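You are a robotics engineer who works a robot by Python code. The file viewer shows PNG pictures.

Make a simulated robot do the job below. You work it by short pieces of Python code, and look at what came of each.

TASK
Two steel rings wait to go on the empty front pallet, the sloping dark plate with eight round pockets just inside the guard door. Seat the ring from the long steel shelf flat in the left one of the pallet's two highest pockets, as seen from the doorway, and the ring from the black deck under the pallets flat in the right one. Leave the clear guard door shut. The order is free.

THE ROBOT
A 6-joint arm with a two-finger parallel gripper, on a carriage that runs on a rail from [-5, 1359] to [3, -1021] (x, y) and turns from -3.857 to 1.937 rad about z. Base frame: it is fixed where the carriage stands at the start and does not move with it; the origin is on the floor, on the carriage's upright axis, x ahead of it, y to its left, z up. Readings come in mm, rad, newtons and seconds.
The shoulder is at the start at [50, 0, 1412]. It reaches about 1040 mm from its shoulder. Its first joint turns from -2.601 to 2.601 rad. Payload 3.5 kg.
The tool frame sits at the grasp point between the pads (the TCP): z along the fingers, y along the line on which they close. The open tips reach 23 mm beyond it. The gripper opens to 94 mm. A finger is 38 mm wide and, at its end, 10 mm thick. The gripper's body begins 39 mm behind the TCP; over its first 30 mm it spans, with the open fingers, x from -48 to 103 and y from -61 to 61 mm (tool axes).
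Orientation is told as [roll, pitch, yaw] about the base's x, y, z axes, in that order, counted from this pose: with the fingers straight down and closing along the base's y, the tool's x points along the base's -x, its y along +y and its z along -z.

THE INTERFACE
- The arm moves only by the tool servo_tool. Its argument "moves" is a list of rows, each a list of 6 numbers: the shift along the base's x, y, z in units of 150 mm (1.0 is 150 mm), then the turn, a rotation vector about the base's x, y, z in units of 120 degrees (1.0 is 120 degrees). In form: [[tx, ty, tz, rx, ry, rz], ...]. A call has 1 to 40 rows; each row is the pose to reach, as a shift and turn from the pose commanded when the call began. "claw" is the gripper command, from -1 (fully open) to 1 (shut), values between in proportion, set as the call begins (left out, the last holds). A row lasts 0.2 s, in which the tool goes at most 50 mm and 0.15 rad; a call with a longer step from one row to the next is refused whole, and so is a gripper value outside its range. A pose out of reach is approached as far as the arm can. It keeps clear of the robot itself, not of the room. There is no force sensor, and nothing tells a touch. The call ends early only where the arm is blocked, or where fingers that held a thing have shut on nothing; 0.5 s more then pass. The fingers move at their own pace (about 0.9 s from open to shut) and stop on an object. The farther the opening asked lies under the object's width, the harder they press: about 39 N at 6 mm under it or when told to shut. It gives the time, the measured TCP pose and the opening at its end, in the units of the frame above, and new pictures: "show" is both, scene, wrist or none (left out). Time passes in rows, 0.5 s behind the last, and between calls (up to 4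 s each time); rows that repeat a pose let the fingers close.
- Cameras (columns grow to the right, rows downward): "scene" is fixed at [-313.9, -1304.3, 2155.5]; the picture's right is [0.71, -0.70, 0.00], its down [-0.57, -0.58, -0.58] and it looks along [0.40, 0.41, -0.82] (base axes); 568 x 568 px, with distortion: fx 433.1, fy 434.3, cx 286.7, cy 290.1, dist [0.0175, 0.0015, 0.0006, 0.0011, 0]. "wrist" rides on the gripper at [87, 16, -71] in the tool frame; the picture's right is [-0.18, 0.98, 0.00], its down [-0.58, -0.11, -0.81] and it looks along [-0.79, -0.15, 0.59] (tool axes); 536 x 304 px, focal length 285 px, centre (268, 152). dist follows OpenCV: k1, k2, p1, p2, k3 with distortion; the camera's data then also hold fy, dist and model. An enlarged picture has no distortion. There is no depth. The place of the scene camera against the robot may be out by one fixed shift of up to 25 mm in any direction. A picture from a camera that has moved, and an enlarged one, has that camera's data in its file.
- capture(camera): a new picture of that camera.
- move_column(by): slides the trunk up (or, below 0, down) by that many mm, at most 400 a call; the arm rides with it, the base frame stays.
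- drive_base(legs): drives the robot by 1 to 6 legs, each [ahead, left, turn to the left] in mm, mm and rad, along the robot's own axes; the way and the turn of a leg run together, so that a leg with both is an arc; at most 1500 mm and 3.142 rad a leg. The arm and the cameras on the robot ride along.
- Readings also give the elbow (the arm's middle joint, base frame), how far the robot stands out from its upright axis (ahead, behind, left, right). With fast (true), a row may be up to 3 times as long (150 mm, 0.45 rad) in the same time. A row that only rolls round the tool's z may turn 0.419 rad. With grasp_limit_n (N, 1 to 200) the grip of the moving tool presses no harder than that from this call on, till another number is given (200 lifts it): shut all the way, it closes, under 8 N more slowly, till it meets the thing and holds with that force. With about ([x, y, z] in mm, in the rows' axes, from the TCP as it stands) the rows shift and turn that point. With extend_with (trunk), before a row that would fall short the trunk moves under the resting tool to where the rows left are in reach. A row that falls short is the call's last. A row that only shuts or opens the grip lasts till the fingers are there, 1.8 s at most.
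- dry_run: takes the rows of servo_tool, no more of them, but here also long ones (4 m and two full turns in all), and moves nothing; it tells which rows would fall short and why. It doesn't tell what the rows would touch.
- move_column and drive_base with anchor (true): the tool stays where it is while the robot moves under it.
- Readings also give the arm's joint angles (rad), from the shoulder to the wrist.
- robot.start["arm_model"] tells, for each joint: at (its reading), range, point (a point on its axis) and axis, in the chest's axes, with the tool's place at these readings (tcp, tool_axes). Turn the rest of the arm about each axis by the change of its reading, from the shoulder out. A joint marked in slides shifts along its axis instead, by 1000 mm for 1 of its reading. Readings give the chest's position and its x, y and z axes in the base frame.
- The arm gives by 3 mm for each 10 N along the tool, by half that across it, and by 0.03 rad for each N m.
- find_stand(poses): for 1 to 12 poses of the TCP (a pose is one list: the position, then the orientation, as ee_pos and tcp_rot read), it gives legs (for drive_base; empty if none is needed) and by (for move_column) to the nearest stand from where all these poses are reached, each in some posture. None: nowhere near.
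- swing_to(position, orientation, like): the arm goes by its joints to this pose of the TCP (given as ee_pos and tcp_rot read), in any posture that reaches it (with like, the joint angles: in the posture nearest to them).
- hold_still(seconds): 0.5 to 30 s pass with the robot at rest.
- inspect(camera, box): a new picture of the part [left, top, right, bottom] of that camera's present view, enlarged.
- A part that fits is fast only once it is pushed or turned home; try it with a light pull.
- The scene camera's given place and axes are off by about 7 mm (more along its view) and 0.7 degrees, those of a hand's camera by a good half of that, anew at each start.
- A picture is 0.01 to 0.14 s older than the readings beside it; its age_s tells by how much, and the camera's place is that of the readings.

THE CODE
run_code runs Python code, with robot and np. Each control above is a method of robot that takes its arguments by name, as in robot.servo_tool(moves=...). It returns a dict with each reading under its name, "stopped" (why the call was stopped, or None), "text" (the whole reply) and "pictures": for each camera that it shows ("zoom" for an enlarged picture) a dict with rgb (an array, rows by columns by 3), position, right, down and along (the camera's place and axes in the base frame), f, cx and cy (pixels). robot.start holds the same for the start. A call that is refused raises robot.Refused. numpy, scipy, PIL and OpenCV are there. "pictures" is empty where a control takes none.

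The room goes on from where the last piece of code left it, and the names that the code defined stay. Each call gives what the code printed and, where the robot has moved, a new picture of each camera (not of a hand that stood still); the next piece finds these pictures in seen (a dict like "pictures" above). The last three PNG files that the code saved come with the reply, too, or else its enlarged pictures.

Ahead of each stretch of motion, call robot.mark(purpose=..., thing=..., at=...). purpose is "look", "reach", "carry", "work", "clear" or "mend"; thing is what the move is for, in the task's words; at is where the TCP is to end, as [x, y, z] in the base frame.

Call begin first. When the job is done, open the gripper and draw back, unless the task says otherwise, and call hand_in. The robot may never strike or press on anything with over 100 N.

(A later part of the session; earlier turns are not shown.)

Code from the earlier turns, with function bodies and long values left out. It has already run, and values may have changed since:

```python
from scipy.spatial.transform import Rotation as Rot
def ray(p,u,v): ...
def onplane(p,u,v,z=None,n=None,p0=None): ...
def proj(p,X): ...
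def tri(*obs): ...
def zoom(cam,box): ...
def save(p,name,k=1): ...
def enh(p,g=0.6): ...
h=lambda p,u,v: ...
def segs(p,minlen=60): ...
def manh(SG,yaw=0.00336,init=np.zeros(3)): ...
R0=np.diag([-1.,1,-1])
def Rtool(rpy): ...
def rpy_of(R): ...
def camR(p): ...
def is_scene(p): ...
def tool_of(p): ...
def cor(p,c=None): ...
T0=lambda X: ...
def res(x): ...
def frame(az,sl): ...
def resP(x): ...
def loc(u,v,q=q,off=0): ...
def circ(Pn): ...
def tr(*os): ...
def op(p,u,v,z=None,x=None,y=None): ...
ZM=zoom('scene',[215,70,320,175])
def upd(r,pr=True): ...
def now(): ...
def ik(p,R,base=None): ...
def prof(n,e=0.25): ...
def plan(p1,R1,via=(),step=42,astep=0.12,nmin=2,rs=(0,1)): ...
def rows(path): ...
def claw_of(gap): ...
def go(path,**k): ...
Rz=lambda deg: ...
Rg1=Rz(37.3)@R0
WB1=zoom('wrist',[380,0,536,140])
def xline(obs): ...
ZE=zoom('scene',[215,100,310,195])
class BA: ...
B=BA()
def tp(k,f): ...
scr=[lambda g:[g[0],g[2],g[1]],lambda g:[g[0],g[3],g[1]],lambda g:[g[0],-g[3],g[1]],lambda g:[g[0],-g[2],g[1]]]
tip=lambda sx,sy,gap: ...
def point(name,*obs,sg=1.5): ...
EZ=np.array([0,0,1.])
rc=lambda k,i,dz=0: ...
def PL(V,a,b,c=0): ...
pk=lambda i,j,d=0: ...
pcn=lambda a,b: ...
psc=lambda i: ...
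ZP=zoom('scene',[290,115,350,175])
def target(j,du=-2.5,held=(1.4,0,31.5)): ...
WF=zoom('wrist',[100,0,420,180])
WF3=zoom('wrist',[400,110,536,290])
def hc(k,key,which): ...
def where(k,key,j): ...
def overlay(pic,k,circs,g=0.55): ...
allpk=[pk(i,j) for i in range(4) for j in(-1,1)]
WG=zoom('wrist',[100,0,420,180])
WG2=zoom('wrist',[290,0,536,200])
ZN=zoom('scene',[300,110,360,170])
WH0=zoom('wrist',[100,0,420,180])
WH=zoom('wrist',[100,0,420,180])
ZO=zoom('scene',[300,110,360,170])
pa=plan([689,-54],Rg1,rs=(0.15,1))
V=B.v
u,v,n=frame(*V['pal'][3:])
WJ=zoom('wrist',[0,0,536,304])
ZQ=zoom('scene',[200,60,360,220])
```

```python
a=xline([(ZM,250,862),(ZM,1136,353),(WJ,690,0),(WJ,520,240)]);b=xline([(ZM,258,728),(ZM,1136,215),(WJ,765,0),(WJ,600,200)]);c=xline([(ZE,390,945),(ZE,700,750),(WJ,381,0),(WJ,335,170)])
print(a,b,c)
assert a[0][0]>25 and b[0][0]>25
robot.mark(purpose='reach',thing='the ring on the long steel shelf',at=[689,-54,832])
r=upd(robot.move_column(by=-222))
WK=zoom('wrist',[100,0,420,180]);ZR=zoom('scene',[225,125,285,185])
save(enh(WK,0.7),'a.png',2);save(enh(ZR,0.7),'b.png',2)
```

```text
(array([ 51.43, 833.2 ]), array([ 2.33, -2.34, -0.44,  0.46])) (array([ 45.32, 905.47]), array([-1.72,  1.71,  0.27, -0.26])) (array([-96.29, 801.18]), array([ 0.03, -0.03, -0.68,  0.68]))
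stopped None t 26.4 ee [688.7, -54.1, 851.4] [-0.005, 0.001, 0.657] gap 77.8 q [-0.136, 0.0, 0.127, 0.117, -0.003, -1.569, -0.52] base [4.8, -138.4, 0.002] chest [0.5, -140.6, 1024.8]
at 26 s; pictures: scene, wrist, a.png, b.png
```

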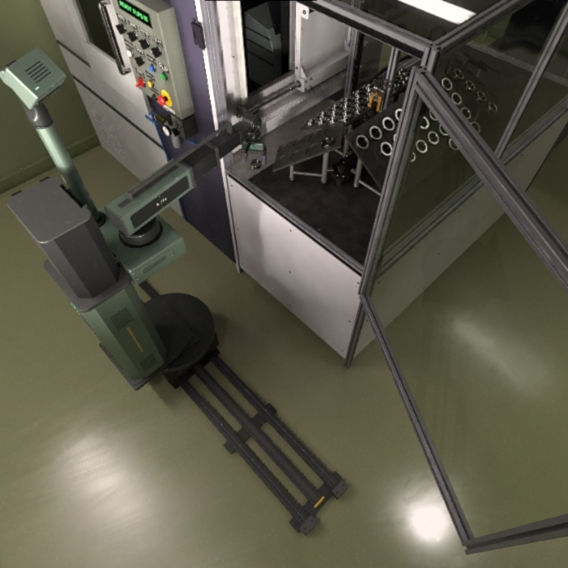

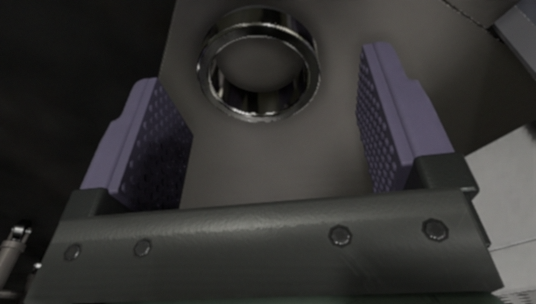

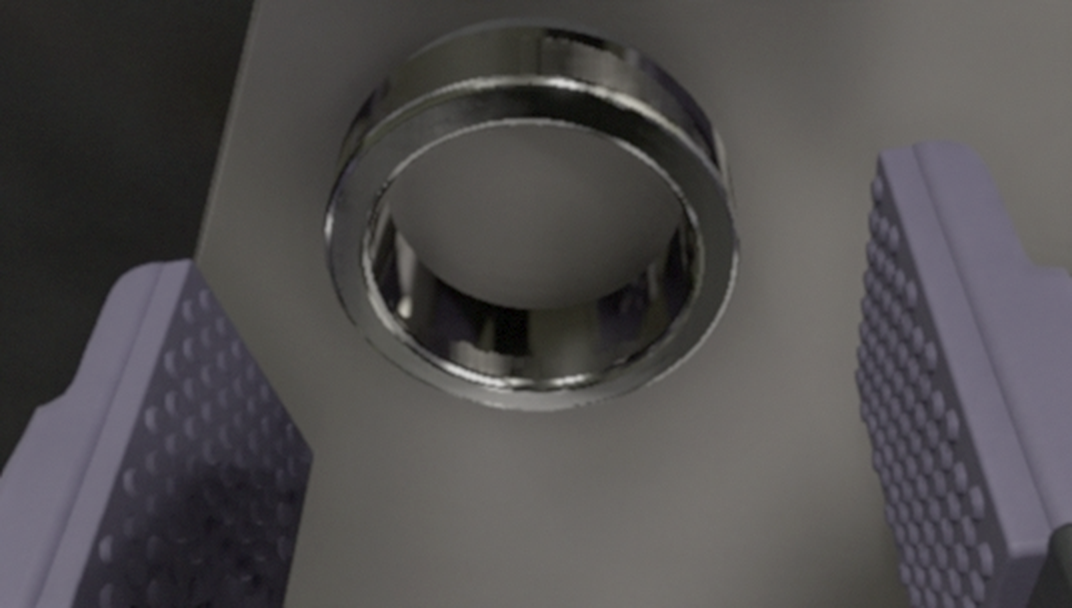

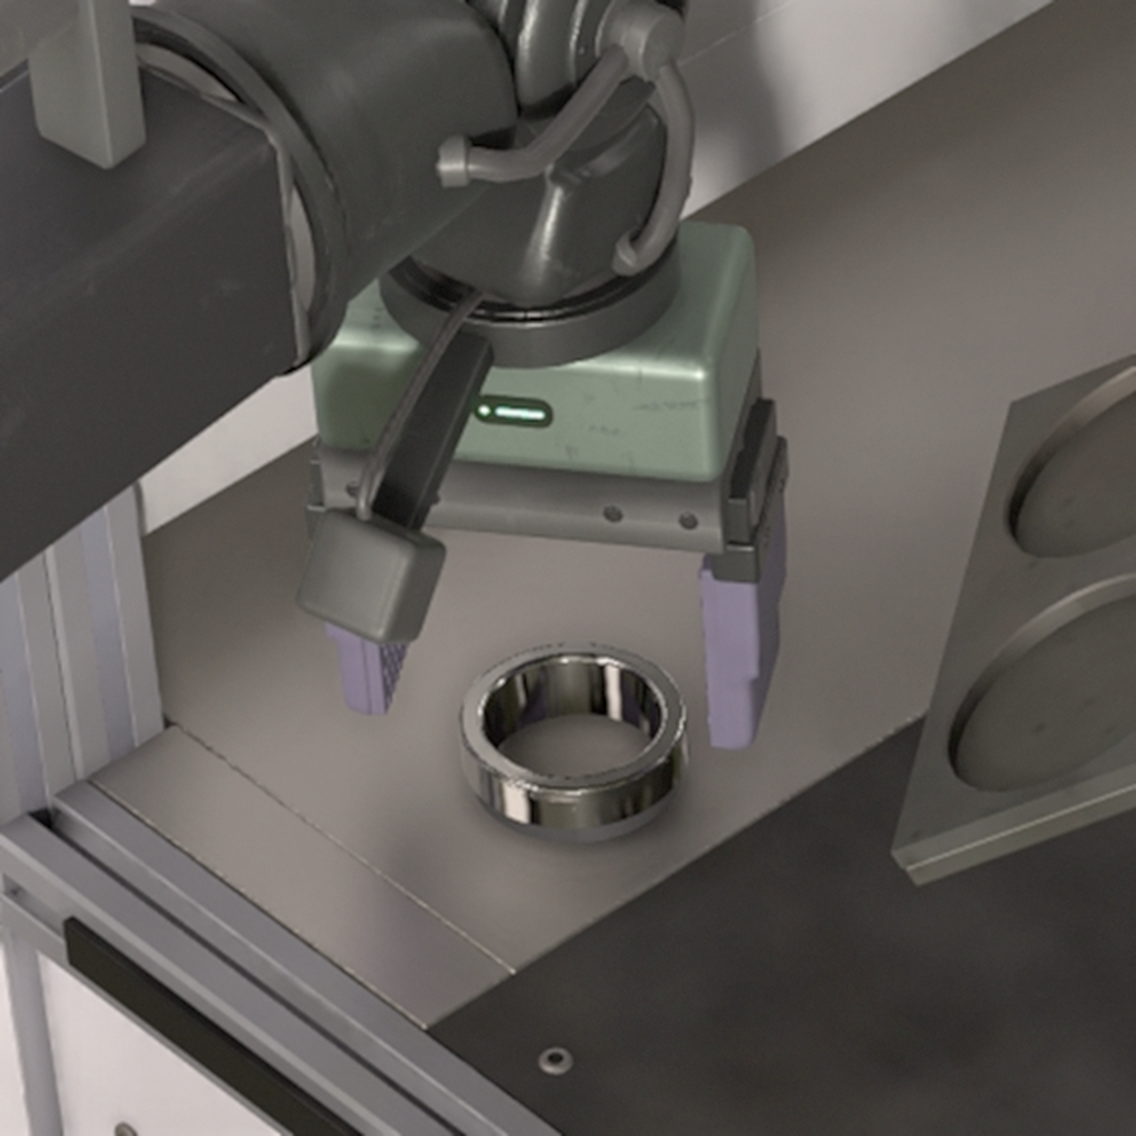

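```python
B.wpose('K',WK)
B.cir('rSow',rc('rS',0),WK,'K',[(323,240),(741,245),(530,75),(535,411)],3)
B.cir('rSiw',rc('rS',1),WK,'K',[(362,250),(704,250),(530,119),(535,391)],3)
B.cir('rSoz',rc('rS',0),ZR,None,[(459,720),(688,718),(573,641),(575,797)],3)
B.pt('gsK',tp('K',scr[2]),ZR,None,(613,513),2);B.pt('gsK',tp('K',scr[3]),ZR,None,(688,521),2)
B.solve(['rS','rD']);CAL=B.v['cal']
for k,key in(('C','rD'),('K','rS')):
    p,R=B.T(B.v,k);d=R.T@(B.v[key]-p);print(k,d)
V=B.v;u,v,n=frame(*V['pal'][3:])
X,e=tr((ZN,843,145),(WF,596,543));print('neighbour ring',X,e,np.c_[u,v,n].T@(X-PL(V,V['pg'][4],V['pg'][5])))
assert abs(d[2]-33.5)<1.5 and np.hypot(*d[:2])<4
r=upd(robot.move_column(by=-float(d[2]-13.5)))
r=upd(robot.servo_tool(moves=[[0,0,0,0,0,0]],claw=1))
WK3=zoom('wrist',[100,0,420,180]);save(enh(WK3,0.7),'a.png',2)
```

```text
cost 67.9 n 367 big: [('hso', [3.3, 3.2, -0.8])]
rS [688.27 -55.75 819.39] +- [0.92 0.85 1.07]
rD [ 711.7  -627.24  818.88] +- [0.92 0.62 1.12]
C [ 1.4  -2.25 33.98]
K [ 1.84 -1.98 32.01]
neighbour ring [ 949.68 -331.   1062.95] [0.7, 0.7] [ 45.63  76.42 -10.73]
stopped None t 27.3 ee [688.3, -53.4, 834.8] [-0.005, 0.001, 0.657] gap 77.8 q [-0.136, 0.0, 0.127, 0.117, -0.003, -1.569, -0.52] base [4.8, -138.4, 0.002] chest [-1.0, -139.9, 1006.2]
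stopped None t 28.6 ee [688.3, -53.4, 834.9] [-0.004, 0.001, 0.657] gap 53.9 q [-0.134, 0.0, 0.127, 0.117, -0.003, -1.569, -0.522] base [4.8, -138.4, 0.002] chest [-1.1, -139.9, 1006.3]
at 29 s; pictures: scene, wrist, a.png
```

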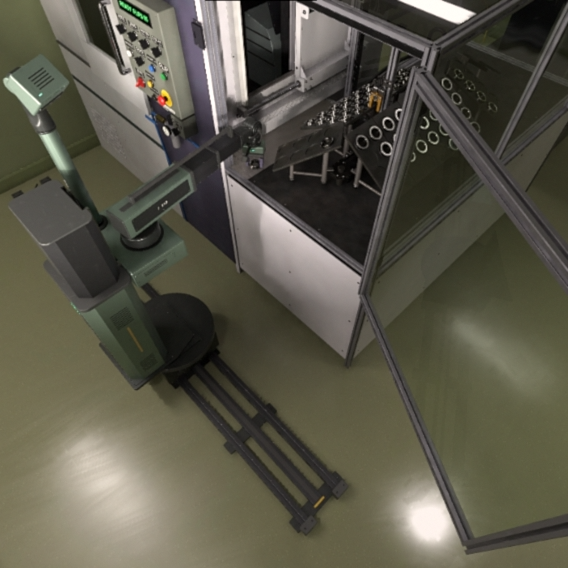

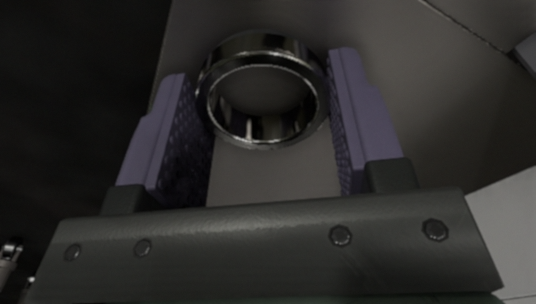

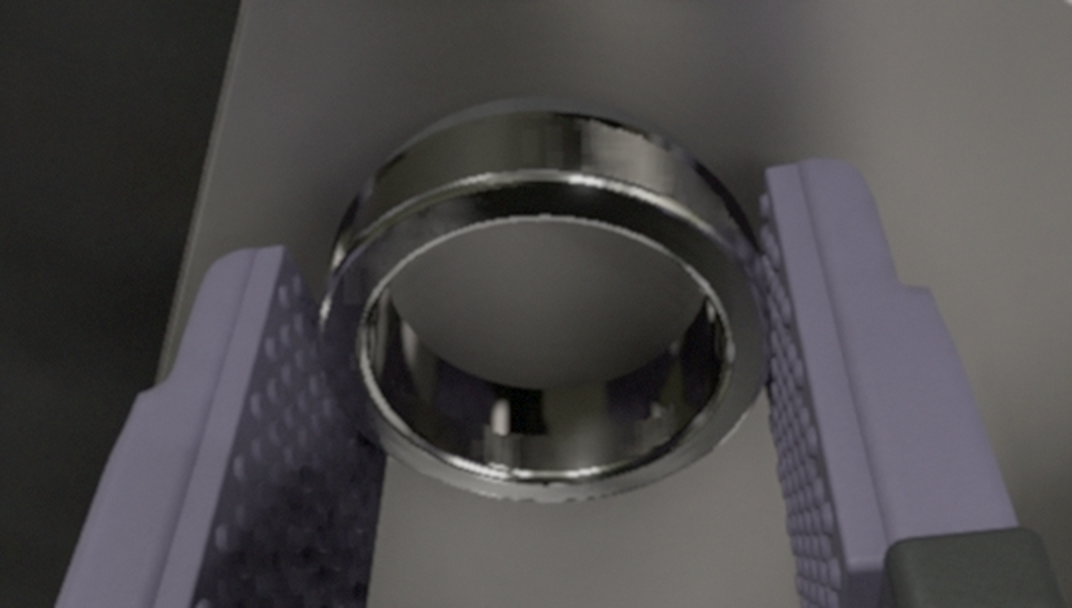

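```python
pT,RT=target(1,du=-3,held=(1.8,-0.4,31.2));print(pT,pT-172*RT[:,2],ik(pT,RT))
robot.mark(purpose='carry',thing='the ring from the steel shelf, to the left highest pocket',at=[float(x) for x in pT])
r=upd(robot.move_column(by=252))
assert 50<r['finger_gap']<57
pa=plan(pT,RT,rs=(0,0.85),step=38)
V=B.v;u,v,n=frame(*V['pal'][3:])
cl=[round(min((p+R@[a,b,c]-V['pal'][:3])@n for a in(-19,19) for b,c in((-40,23),(40,23),(-28,32),(28,32)))) for p,R in pa];print(cl)
assert min(cl)>20
r=go(pa)
WL1=zoom('wrist',[100,0,420,180]);WL2=zoom('wrist',[290,0,536,140]);ZT=zoom('scene',[300,95,360,155])
B.wpose('L',WL1)
save(overlay(WL1,'L',allpk),'a.png');save(overlay(WL2,'L',allpk),'b.png');save(enh(ZT,0.55),'c.png',2)
```

```text
[ 853.28 -327.24 1070.75] [ 801.33 -258.56 1219.64] [  0.16 756.16  -0.38  -1.2   -0.74]
stopped None t 31.9 ee [688.7, -53.7, 1086.7] [-0.004, 0.001, 0.657] gap 53.9 q [-0.134, 0.0, 0.127, 0.117, -0.003, -1.569, -0.522] base [4.8, -138.4, 0.002] chest [0.7, -140.7, 1257.5]
[152, 139, 123, 107, 92, 78, 65, 53, 42, 32, 28]
stopped None t 34.7 ee [852.5, -327.1, 1108.9] [-0.523, -0.001, 0.643] gap 53.9 q [0.157, 0.0, 0.185, 0.175, -0.38, -1.204, -0.726] base [4.8, -138.4, 0.002] chest [2.1, -139.5, 1259.3]
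at 35 s; pictures: scene, wrist, a.png, b.png, c.png
```

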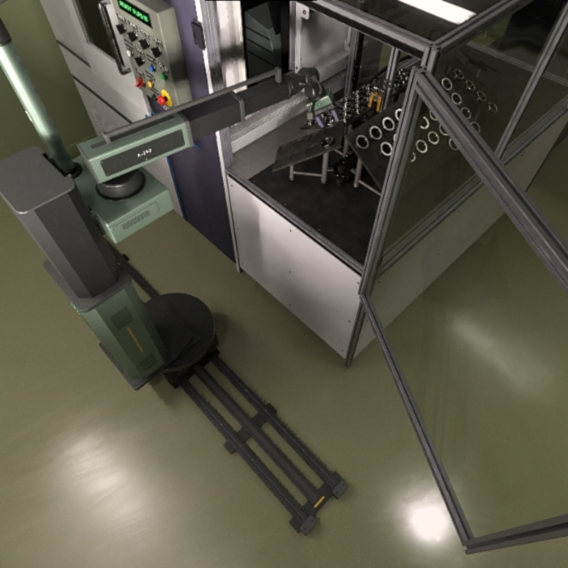

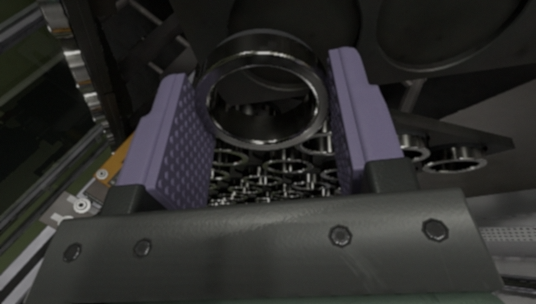

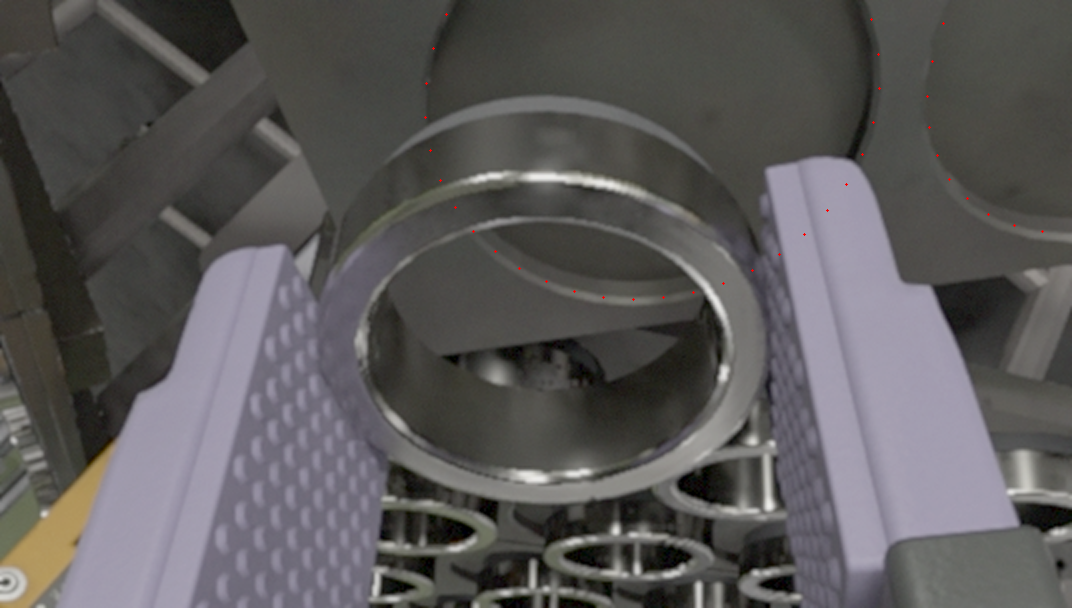

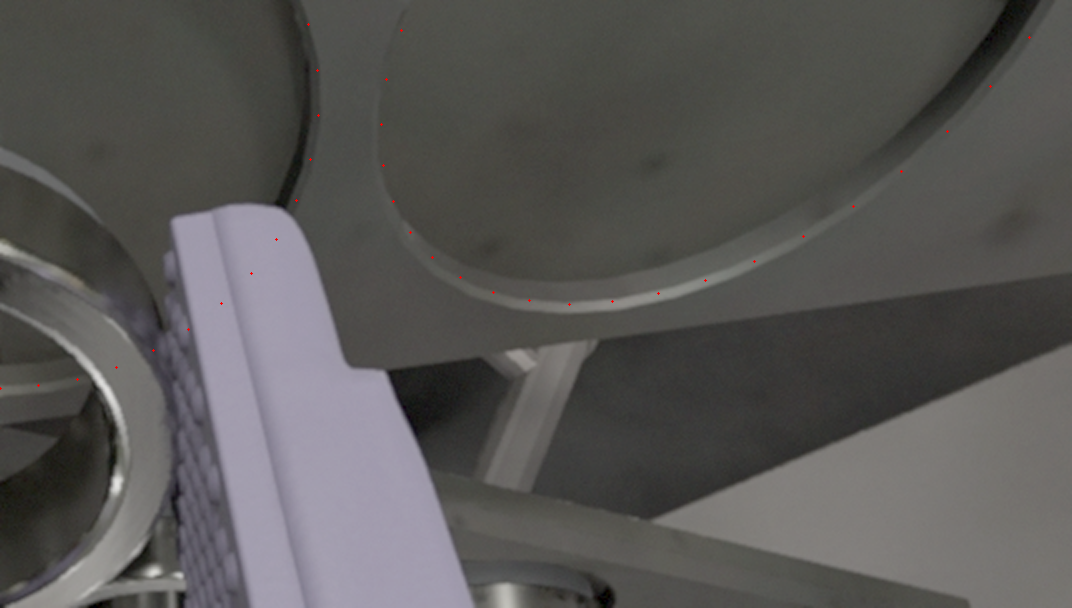

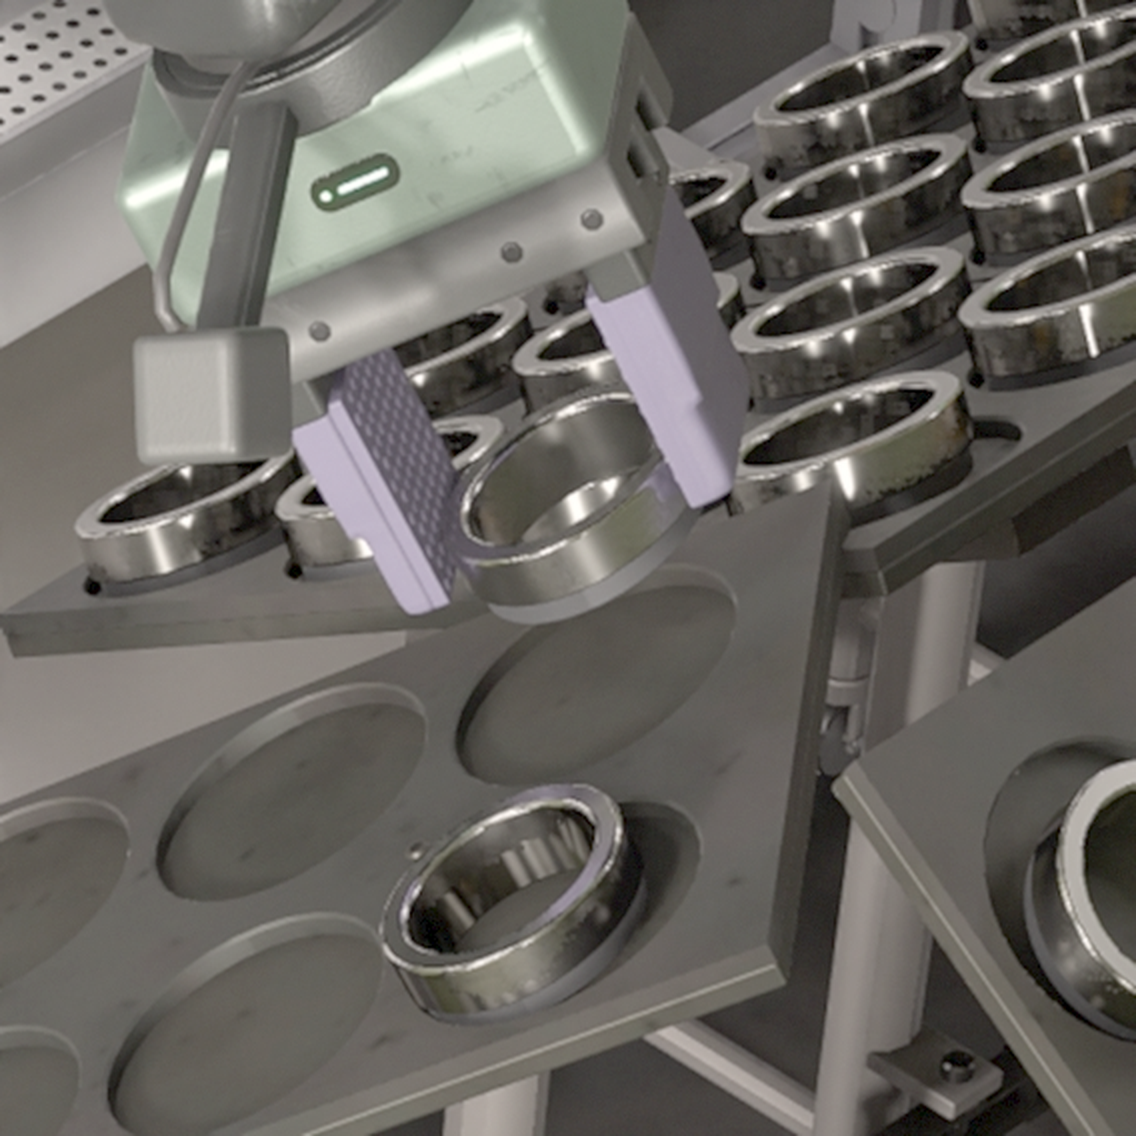

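```python
for f,a in zip(scr,[None,(319,330),(511,251),(591,218)]):
    if a: B.pt('gsL',tp('L',f),ZT,None,a,2)
B.cir('p0LL',pk(0,1),WL1,'L',[(425,100),(880,80),(640,302),(520,271)],3)
B.cir('p1LL',pk(1,1),WL2,'L',[(375,140),(575,309),(760,263),(990,87)],3)
B.var('h2',[1.5,-0.4,14.5],[0.7,2,2])
B.cir('h2o',hc('L','h2','o'),WL1,'L',[(317,335),(768,350),(540,171),(555,503)],3)
B.cir('h2i',hc('L','h2','i'),WL1,'L',[(356,348),(733,348),(540,217),(550,483)],3)
B.cir('h2bo',hc('L','h2','bo'),WL1,'L',[(545,95)],2)
B.cir('h2sb',hc('L','h2','bo'),ZT,None,[(535,624),(625,594)],3)
B.solve(['h1','h2','rb','PL']);CAL=B.v['cal'];where('L','h2',1)
V=B.v;p,R=B.T(V,'L');u,v,n=frame(*V['pal'][3:]);e=p+R@(V['h2']+[0,0,V['rb'][1]])-PL(V,V['pg'][4],V['pg'][5],-V['pg'][8]);dz=(e@n)/n[2]
assert 35<dz<43 and -4.3<e@u-dz*u[2]<0 and abs(e@v)<2
r=upd(robot.move_column(by=-float(dz)))
WM1=zoom('wrist',[100,0,420,180]);ZU=zoom('scene',[300,105,360,165])
save(enh(WM1,0.55),'a.png',2);save(enh(ZU,0.55),'c.png',2)
```

```text
cost 72.8 n 401 big: [('hso', [3.3, 3.2, -0.8])]
h1 [ 0.96 -0.48 13.57] +- [0.58 0.19 0.64]
h2 [ 1.43 -0.36 14.2 ] +- [0.5  0.26 0.59]
rb [25.92 17.08] +- [0.39 0.43]
PL [-0.74  0.16  0.01 -0.   -0.   -0.  ] +- [0.58 0.47 0.52 0.   0.   0.  ]
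ring bottom rel pocket floor u,v,n [15.09 -0.27 33.96] drop 39.2 lands at u -4.5 tilt [ 0.06 -0.09]
Traceback (most recent call last):
  File "code29", line 13, in <module>
    assert 35<dz<43 and -4.3<e@u-dz*u[2]<0 and abs(e@v)<2
           ^^^^^^^^^^^^^^^^^^^^^^^^^^^^^^^^^^^^^^^^^^^^^^
AssertionError
at 35 s; pictures: none, as the robot has not moved
```

```python
r=upd(robot.move_column(by=-39))
WM1=zoom('wrist',[100,0,420,180]);ZU=zoom('scene',[300,105,360,165])
save(enh(WM1,0.55),'a.png',2);save(enh(ZU,0.55),'c.png',2)
```

```text
stopped None t 35.8 ee [853.7, -327.8, 1069.2] [-0.523, -0.001, 0.643] gap 53.9 q [0.157, 0.0, 0.185, 0.175, -0.382, -1.203, -0.724] base [4.8, -138.4, 0.002] chest [0.3, -138.4, 1220.0]
at 36 s; pictures: scene, wrist, a.png, c.png
```

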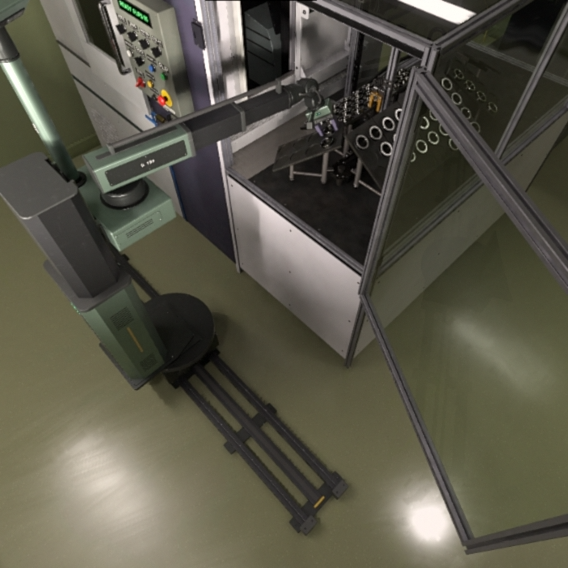

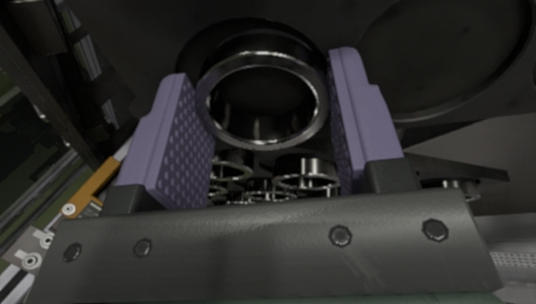

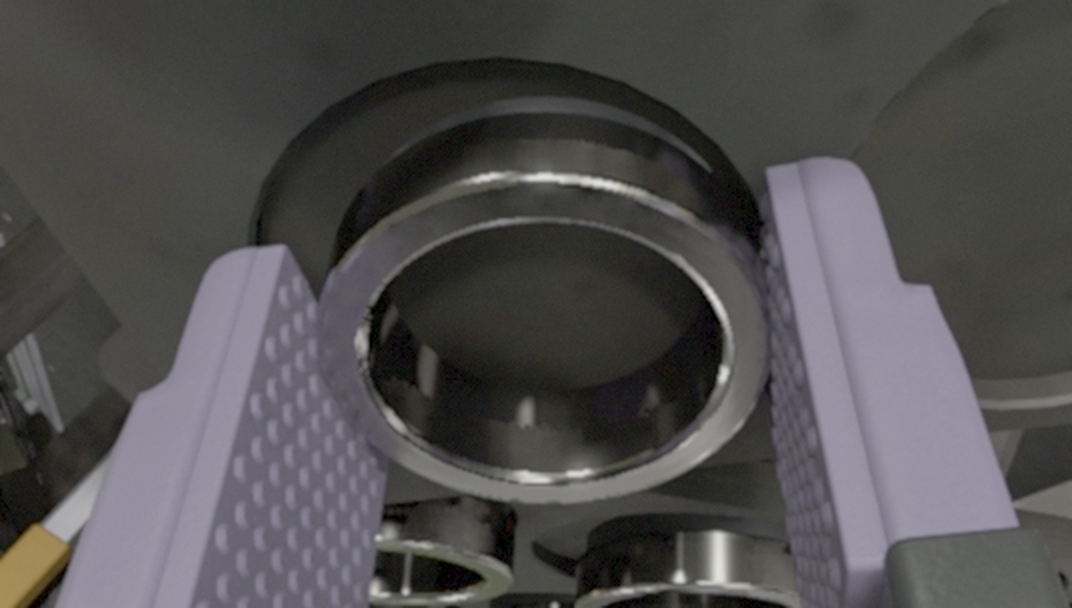

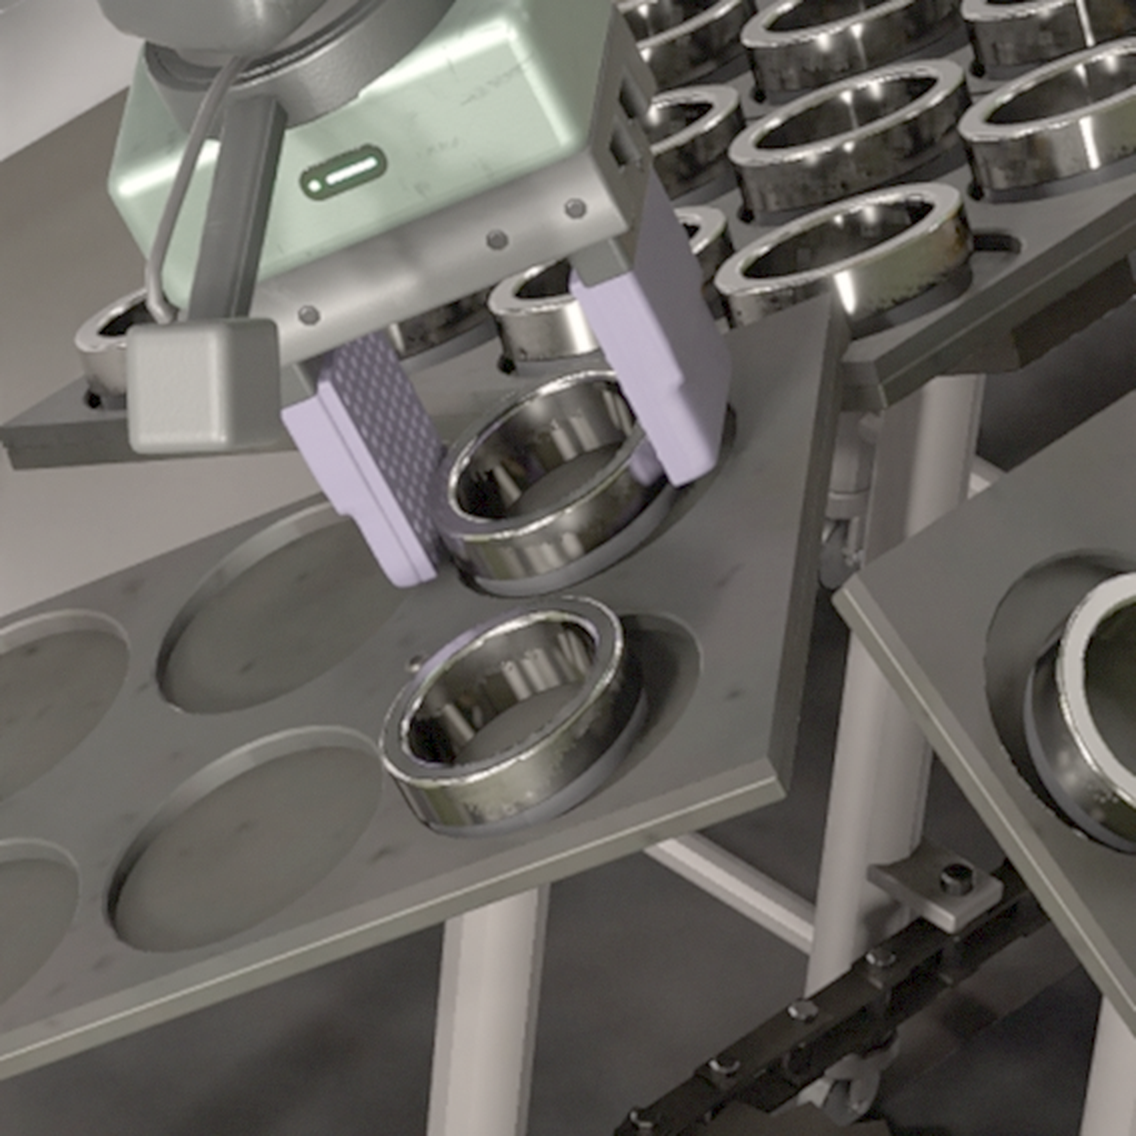

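```python
robot.mark(purpose='clear',thing='the ring from the steel shelf, now in the left highest pocket',at=[853,-327,1110])
r=upd(robot.servo_tool(moves=[[0,0,0,0,0,0]],claw=claw_of(78)))
WM2=zoom('wrist',[100,0,420,180])
assert r['finger_gap']>75
r=upd(robot.move_column(by=40))
WM3=zoom('wrist',[100,0,420,180]);ZV=zoom('scene',[300,105,360,165])
save(enh(WM2,0.55),'a.png',2);save(enh(WM3,0.55),'b.png',2);save(enh(ZV,0.55),'c.png',2)
```

```text
stopped None t 36.3 ee [853.7, -327.8, 1069.3] [-0.523, -0.001, 0.643] gap 77.9 q [0.157, 0.0, 0.185, 0.175, -0.38, -1.204, -0.726] base [4.8, -138.4, 0.002] chest [0.1, -138.3, 1220.1]
stopped None t 37.3 ee [853.2, -328.0, 1110.5] [-0.523, -0.001, 0.643] gap 77.9 q [0.155, 0.0, 0.185, 0.175, -0.382, -1.204, -0.724] base [4.8, -138.4, 0.002] chest [1.1, -140.2, 1259.0]
at 37 s; pictures: scene, wrist, a.png, b.png, c.png
```

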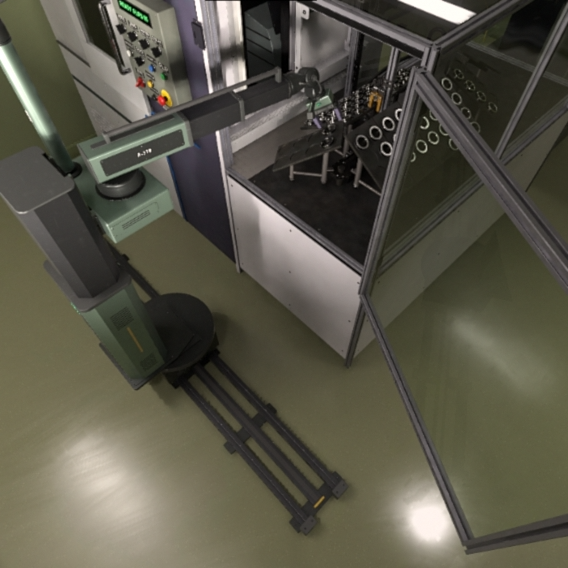

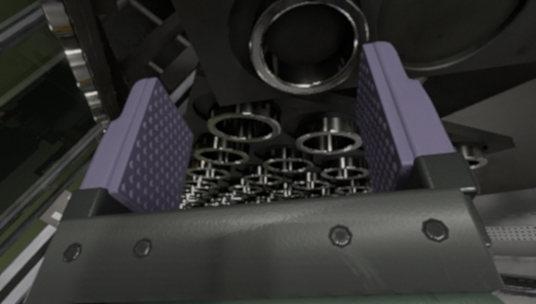

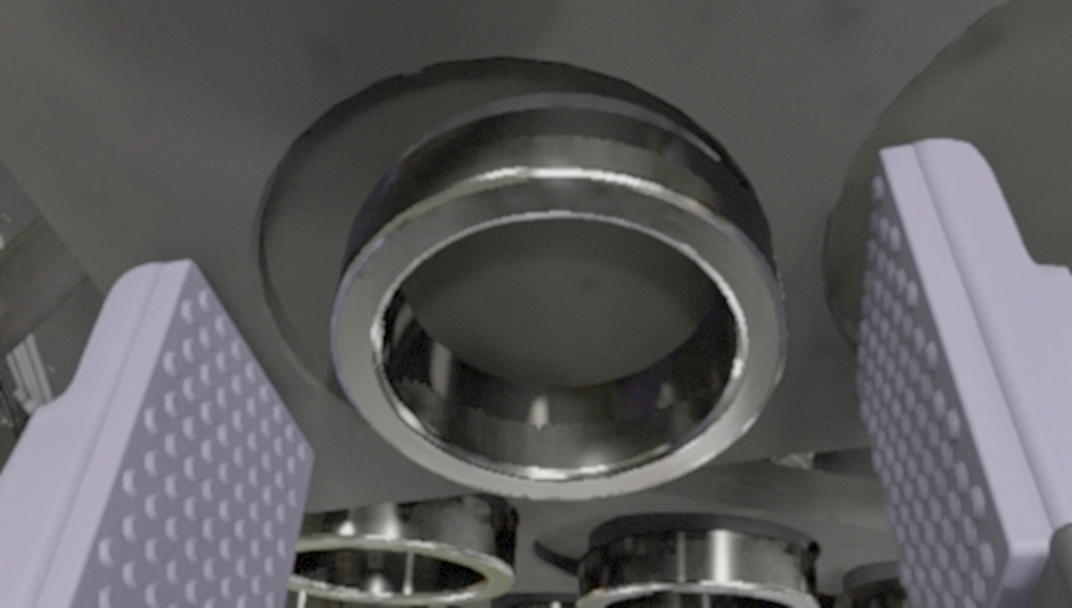

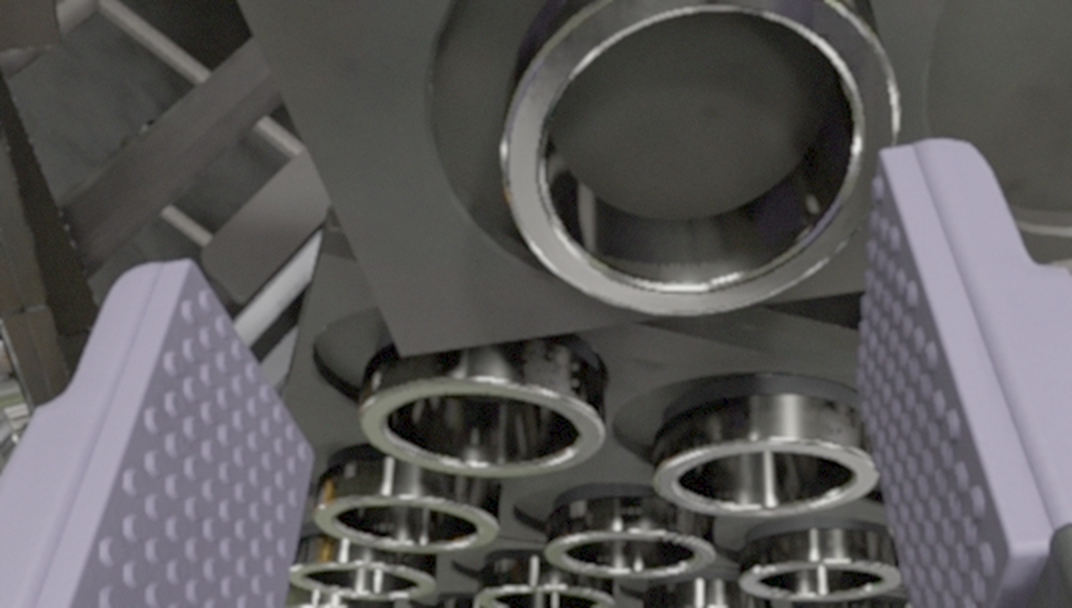

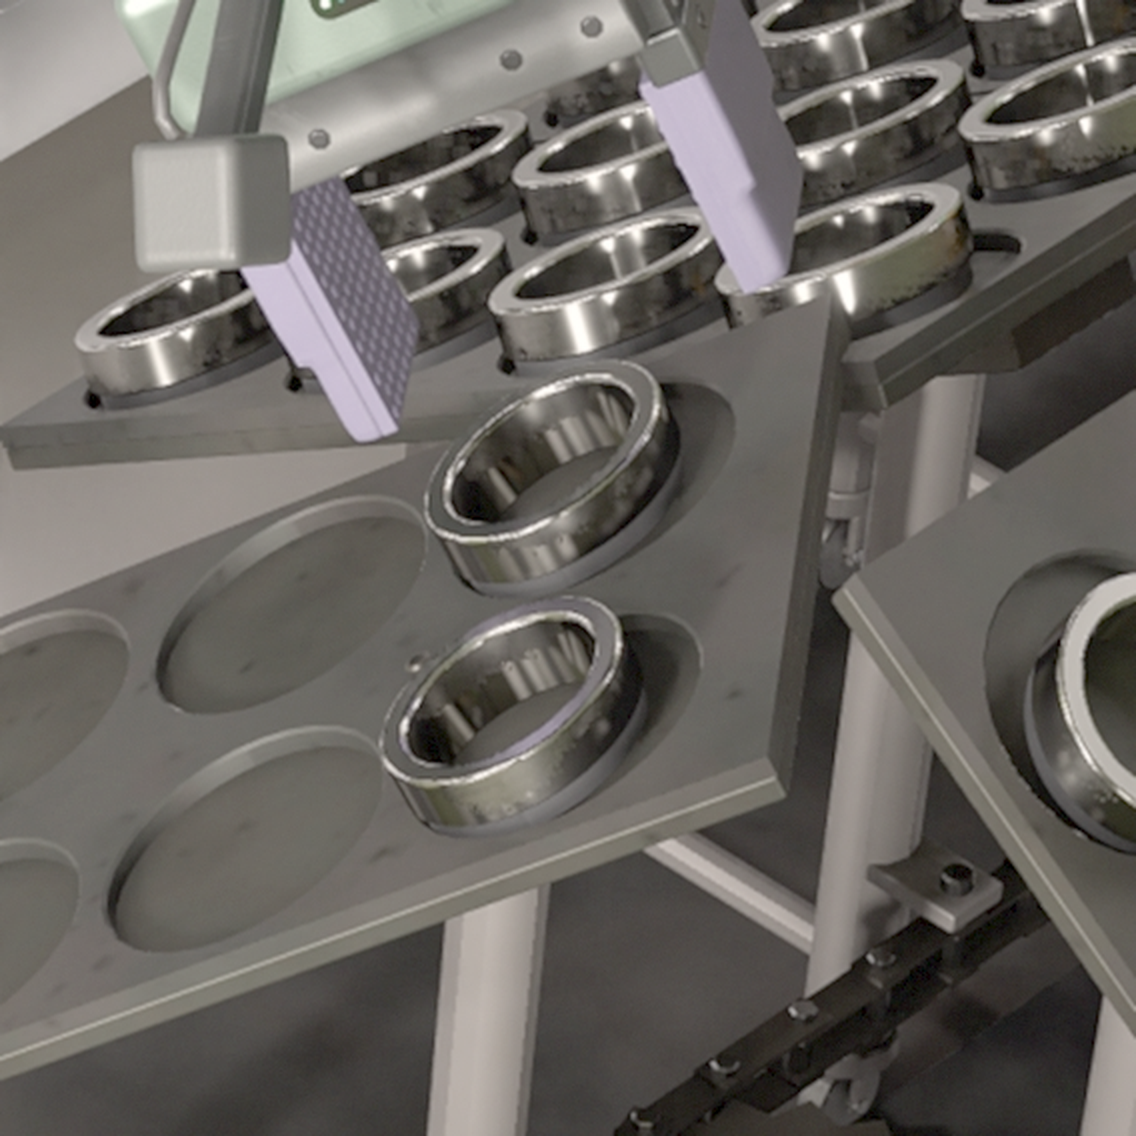

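```python
import copy
B.wpose('M2',WM2);B.wpose('H',WH);B.wpose('M3',WM3)
B.cir('pM2',pk(0,1),WM2,'M2',[(253,235),(495,57),(300,362)],3);B.cir('pM2b',pk(1,1),WM2,'M2',[(823,260),(900,88)],3)
B.cir('pH',pk(0,-1),WH,'H',[(259,250),(510,70),(310,385)],3);B.cir('pHb',pk(1,-1),WH,'H',[(828,270),(905,108)],3);B.pt('sH',psc(1),WH,'H',(799,468),4)
B.cir('pM3',pk(0,1),WM3,'M3',[(428,95),(470,225)],3);B.cir('pM3b',pk(1,1),WM3,'M3',[(1050,231)],3);B.pt('cM3',pcn(1,1),WM3,'M3',(400,357),4)
def seat(key,j,i):
    def f(V):
        u,v,n=frame(*V['pal'][3:]);x=V[key];m=n+np.radians(x[3])*u+np.radians(x[4])*v
        return PL(V,V['pg'][4]+x[0],j*V['pg'][5]+x[1],x[2]-V['pg'][8]+V['rb'][1]),m/np.linalg.norm(m),V['ring'][i]
    return f
B.var('sL',[-6,0,0,0,0]);B.var('sR',[-6,0,0,0,0])
B.cir('a',seat('sL',1,0),WM2,'M2',[(331,340),(787,335),(555,166),(560,500)],3);B.cir('b',seat('sL',1,1),WM2,'M2',[(370,340),(749,340),(555,211),(560,480)],3)
B.cir('c',seat('sL',1,0),WM3,'M3',[(500,160),(901,110),(685,317)],3);B.cir('d',seat('sL',1,1),WM3,'M3',[(538,160),(863,125),(715,5),(690,292)],3)
B.cir('e',seat('sL',1,0),ZV,None,[(423,503),(667,400),(612,358),(478,544)],3)
B.cir('f',seat('sR',-1,0),WH,'H',[(335,340),(794,340),(560,170),(565,505)],3);B.cir('g',seat('sR',-1,1),WH,'H',[(376,345),(756,345),(560,214),(565,485)],3)
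B.cir('h',seat('sR',-1,0),ZV,None,[(379,745),(626,638),(570,595),(435,787)],3)
B.solve(['sL','sR']);CAL=B.v['cal']
def fk(az,r_,q5,q6,q7,b,wz):
    R=Rz(az)@Rot.from_rotvec([q5,0,0]).as_matrix()@Rot.from_rotvec([0,-(q6+np.pi/2),0]).as_matrix()@R0@Rot.from_rotvec([0,0,q7]).as_matrix()
    w=np.array([50.5+r_*np.cos(np.radians(az)),b+r_*np.sin(np.radians(az)),wz]);return w+172*R[:,2],R
p0,Ra,w0=now();bb=[0.5,-139.7,0];q0=ik(p0,Ra,bb);print(q0)
w1=fk(-67,435,0,0,0,-139.7,w0[2]);w1=w1[0]-172*w1[1][:,2]
pa=[]
sm=lambda t:(lambda x:x*x*(3-2*x))(np.clip(t,0,1))
for t in prof(21):
    w=w0+(w1-w0)*t;e=w[:2]-[50.5,-139.7]
    pa.append(fk(np.degrees(np.arctan2(e[1],e[0])),np.linalg.norm(e),q0[2]*(1-sm(t/0.55)),q0[3]+(0.55-q0[3])*t,q0[4]+(0-q0[4])*sm(t/0.55),-139.7,w0[2]))
V=B.v;u,v,n=frame(*V['pal'][3:])
A=[(p0,Ra)]+pa
for a,(p,R) in zip(A,pa): print(p.round(),round(min((p+R@[x,y,23]-V['pal'][:3])@n for x in(-19,19) for y in(-50,50))),round(np.linalg.norm(p-a[0])),round(Rot.from_matrix(R@a[1].T).magnitude(),3),ik(p,R,bb))
print(robot.dry_run(moves=rows(pa))['text'])
```

```text
cost 81.0 n 467 big: [('hso', [3.2, 3.2, -0.7])]
sL [-6.07 -0.05  0.12  2.05 -0.58] +- [0.27 0.55 0.79 2.24 0.73]
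sR [-6.4  -0.93 -0.02  1.45 -0.82] +- [0.28 0.59 0.77 2.12 0.8 ]
[  0.16 760.54  -0.38  -1.2   -0.73]
[ 850. -331. 1112.] 38 5 0.017 [  0.16 755.24  -0.38  -1.19  -0.73]
[ 841. -339. 1114.] 38 12 0.046 [  0.18 741.53  -0.38  -1.14  -0.72]
[ 828. -349. 1118.] 38 17 0.082 [  0.2  720.8   -0.36  -1.07  -0.69]
[ 811. -361. 1124.] 41 22 0.127 [  0.23 695.14  -0.33  -0.98  -0.63]
[ 791. -374. 1132.] 47 25 0.171 [  0.26 667.11  -0.28  -0.88  -0.54]
[ 770. -389. 1141.] 57 27 0.198 [  0.3  639.2   -0.23  -0.78  -0.43]
[ 748. -405. 1153.] 69 30 0.209 [  0.34 612.3   -0.17  -0.68  -0.32]
[ 724. -423. 1166.] 78 33 0.207 [  0.38 586.55  -0.11  -0.58  -0.21]
[ 697. -444. 1181.] 87 37 0.192 [  0.43 562.12  -0.06  -0.48  -0.11]
[ 668. -468. 1197.] 97 41 0.165 [  0.49 539.17  -0.02  -0.37  -0.04]
[ 635. -494. 1213.] 111 45 0.134 [  0.55 517.9   -0.    -0.27  -0.  ]
[ 599. -521. 1230.] 127 48 0.12 [  0.61 498.54  -0.    -0.17   0.  ]
[ 560. -548. 1247.] 146 50 0.122 [  0.68 481.31   0.    -0.07  -0.  ]
[ 518. -574. 1265.] 165 52 0.125 [  0.75 466.44  -0.     0.03   0.  ]
[ 474. -599. 1282.] 187 53 0.127 [  0.83 454.18  -0.     0.13   0.  ]
[ 428. -621. 1299.] 210 54 0.13 [  0.91 444.73  -0.     0.23   0.  ]
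[ 382. -641. 1316.] 231 53 0.127 [  0.99 438.42   0.     0.33  -0.  ]
[ 340. -656. 1330.] 250 47 0.114 [  1.06 435.29   0.     0.42  -0.  ]
[ 307. -667. 1340.] 265 36 0.09 [  1.12 434.49  -0.     0.49   0.  ]
[ 285. -673. 1347.] 275 23 0.058 [  1.16 434.75  -0.     0.53  -0.  ]
[ 278. -675. 1349.] 279 8 0.021 [  1.17 435.     0.     0.55  -0.  ]
would fall short: row 14 (row 14: the arm can't take that pose from this posture; short by 16.0 mm and 0.035 rad; another posture of the arm reaches the last pose; with extend_with the robot looks for a place from which the rows are in reach)
at 37 s; pictures: scene, wrist
```

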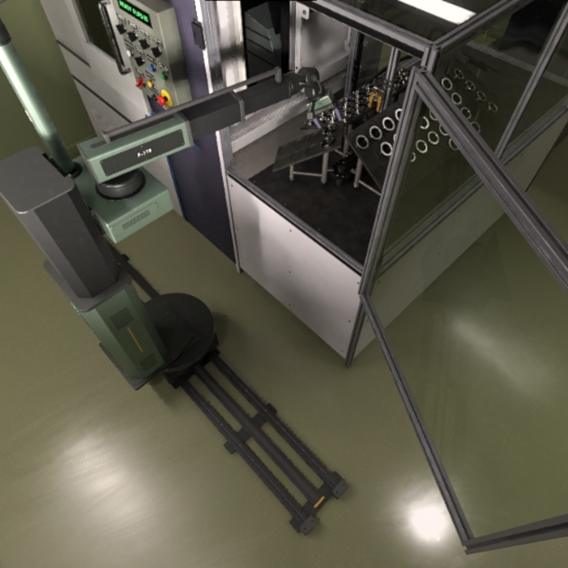

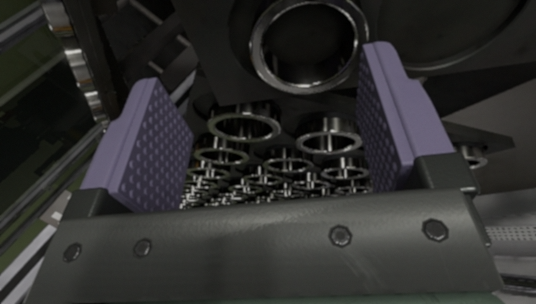

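```python
HH=np.array([538.,-844.4,0]);WZ=620.
def dvec(phi):
    a=np.radians(90.2+phi);return np.array([np.cos(a),np.sin(a),0]),np.array([-np.sin(a),np.cos(a),0])
def peg(phi,rho=400,gap=0,lean=15,wz=None):
    d,o=dvec(phi);l=np.radians(lean);z=EZ*np.cos(l)-o*np.sin(l);x=o*np.cos(l)+EZ*np.sin(l);R=np.c_[x,np.cross(z,x),z]
    c=HH+rho*d+(-3.5+gap)*o;p=c-R@[-19,0,23];p[2]=(WZ if wz is None else wz)+172*z[2];return p,R
for phi,b,g in((150,-440,25),(120,-440,0),(90,-440,0),(90,-10,0),(45,-10,0),(0,-10,0)): print(phi,peg(phi,gap=g)[0],ik(*peg(phi,gap=g),[1,b,0]))
def path_by(f,step=42,astep=0.13,nmin=2,e=0.25):
    p0,Ra,_=now();T=np.linspace(0,1,301);Q=[f(t) for t in T]
    c=np.r_[0,np.cumsum([max(np.linalg.norm(a[0]-b[0])/step,Rot.from_matrix(a[1]@b[1].T).magnitude()/astep) for a,b in zip(Q,Q[1:])])]
    for n in range(nmin,200):
        s_=prof(n,e)*c[-1]
        if np.diff(np.r_[0,s_]).max()<=1: return [f(t) for t in np.interp(s_,c,T)]
def f(t):
    w=w0+(w1-w0)*t*0.55;e=w[:2]-[50.5,-139.7]
    return fk(np.degrees(np.arctan2(e[1],e[0])),np.linalg.norm(e),q0[2]*(1-0.6*t),q0[3]+(-0.45-q0[3])*t,q0[4]*(1-0.7*t),-139.7,w0[2])
pa=path_by(f)
print([round(min((p+R@[x,y,23]-V['pal'][:3])@n for x in(-19,19) for y in(-50,50))) for p,R in pa],pa[-1][0])
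robot.mark(purpose='reach',thing='the clear guard door',at=[float(x) for x in peg(150)[0]])
r=go(pa,claw=1)
pS,RS=fk(-67,435,0,0.55,0.5,-139.7,now()[2][2]);print(pS,rpy_of(RS))
try:
    r=upd(robot.swing_to(position=[float(x) for x in pS],orientation=[float(x) for x in rpy_of(RS)],like=[1.17,0,0.0175,0.0175,0,0.55,0.5]))
except robot.Refused as e: print('refused',e)
```

```text
150 [  378.96 -1214.27   786.14] [  1.14 876.72   0.15   1.78   0.64]
120 [  202.76 -1063.59   786.14] [  1.31 684.59   0.07   1.82   0.28]
90 [ 138.08 -866.6   786.14] [  1.39 479.13  -0.05   1.83  -0.19]
90 [ 138.08 -866.6   786.14] [  1.47 905.33  -0.02   1.83  -0.1 ]
45 [ 239.51 -577.31  786.14] [  1.31 619.17  -0.23   1.7   -1.05]
0 [ 515.8  -444.48  786.14] [  0.8  604.6   -0.19   1.39  -2.32]
[38, 39, 42, 47, 52, 59, 67, 75, 84, 92, 95] [ 606.61 -506.4  1185.56]
stopped None t 40.0 ee [605.2, -506.5, 1184.9] [-0.674, -0.994, 0.122] gap 0.0 q [0.565, 0.0, 0.059, 0.051, -0.159, -0.447, -0.211] base [4.7, -138.4, 0.002] chest [1.6, -140.4, 1259.3]
[ 277.76 -675.1  1348.09] [ 2.48 -0.85  2.78]
stopped None t 41.8 ee [277.5, -675.8, 1348.2] [2.464, -0.851, 2.793] gap 0.0 q [1.169, 0.0, 0.021, 0.012, -0.005, 0.539, 0.508] base [4.7, -138.3, 0.002] chest [0.7, -140.1, 1259.4]
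at 42 s; pictures: scene, wrist
```

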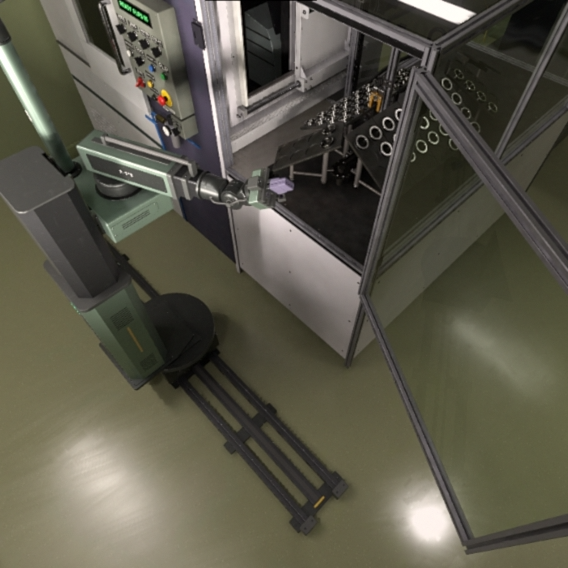

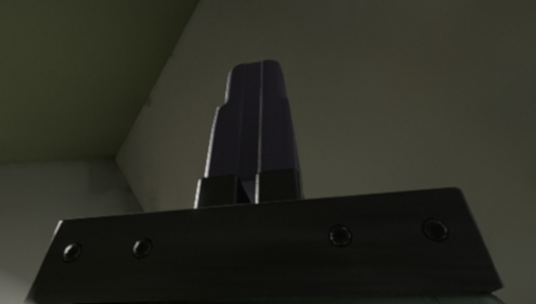

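```python
ZW_=zoom('scene',[300,105,360,165]);SC1=robot.capture(camera='scene')['pictures']['scene'];ZCOL1=zoom('scene',[0,200,200,400])
robot.mark(purpose='reach',thing='the clear guard door',at=[float(x) for x in peg(150)[0]])
r=upd(robot.drive_base(legs=[[0,-320,0]]))
assert r['stopped'] is None
ZCOL2=zoom('scene',[0,260,200,460])
r=upd(robot.move_column(by=-400));assert r['stopped'] is None
r=upd(robot.move_column(by=-239))
ZX=zoom('scene',[200,270,480,550])
save(enh(ZCOL1,0.7),'a.png',2);save(enh(ZCOL2,0.7),'b.png',2);save(enh(ZX,0.7),'c.png',2)
```

```text
stopped None t 44.1 ee [279.3, -994.3, 1350.3] [2.466, -0.849, 2.788] gap 0.0 q [1.168, 0.0, 0.021, 0.012, 0.003, 0.541, 0.499] base [1.2, -457.7, 0.0] chest [2.0, -459.1, 1260.7]
stopped None t 49.0 ee [279.2, -995.2, 947.8] [2.466, -0.849, 2.788] gap 0.0 q [1.168, 0.0, 0.021, 0.012, 0.003, 0.543, 0.499] base [3.1, -460.5, -0.005] chest [1.4, -458.1, 860.7]
stopped None t 52.2 ee [279.7, -994.7, 709.6] [2.466, -0.849, 2.788] gap 0.0 q [1.168, 0.0, 0.021, 0.014, 0.005, 0.543, 0.497] base [3.1, -460.5, -0.005] chest [1.1, -460.7, 621.8]
at 52 s; pictures: scene, wrist, a.png, b.png, c.png
```

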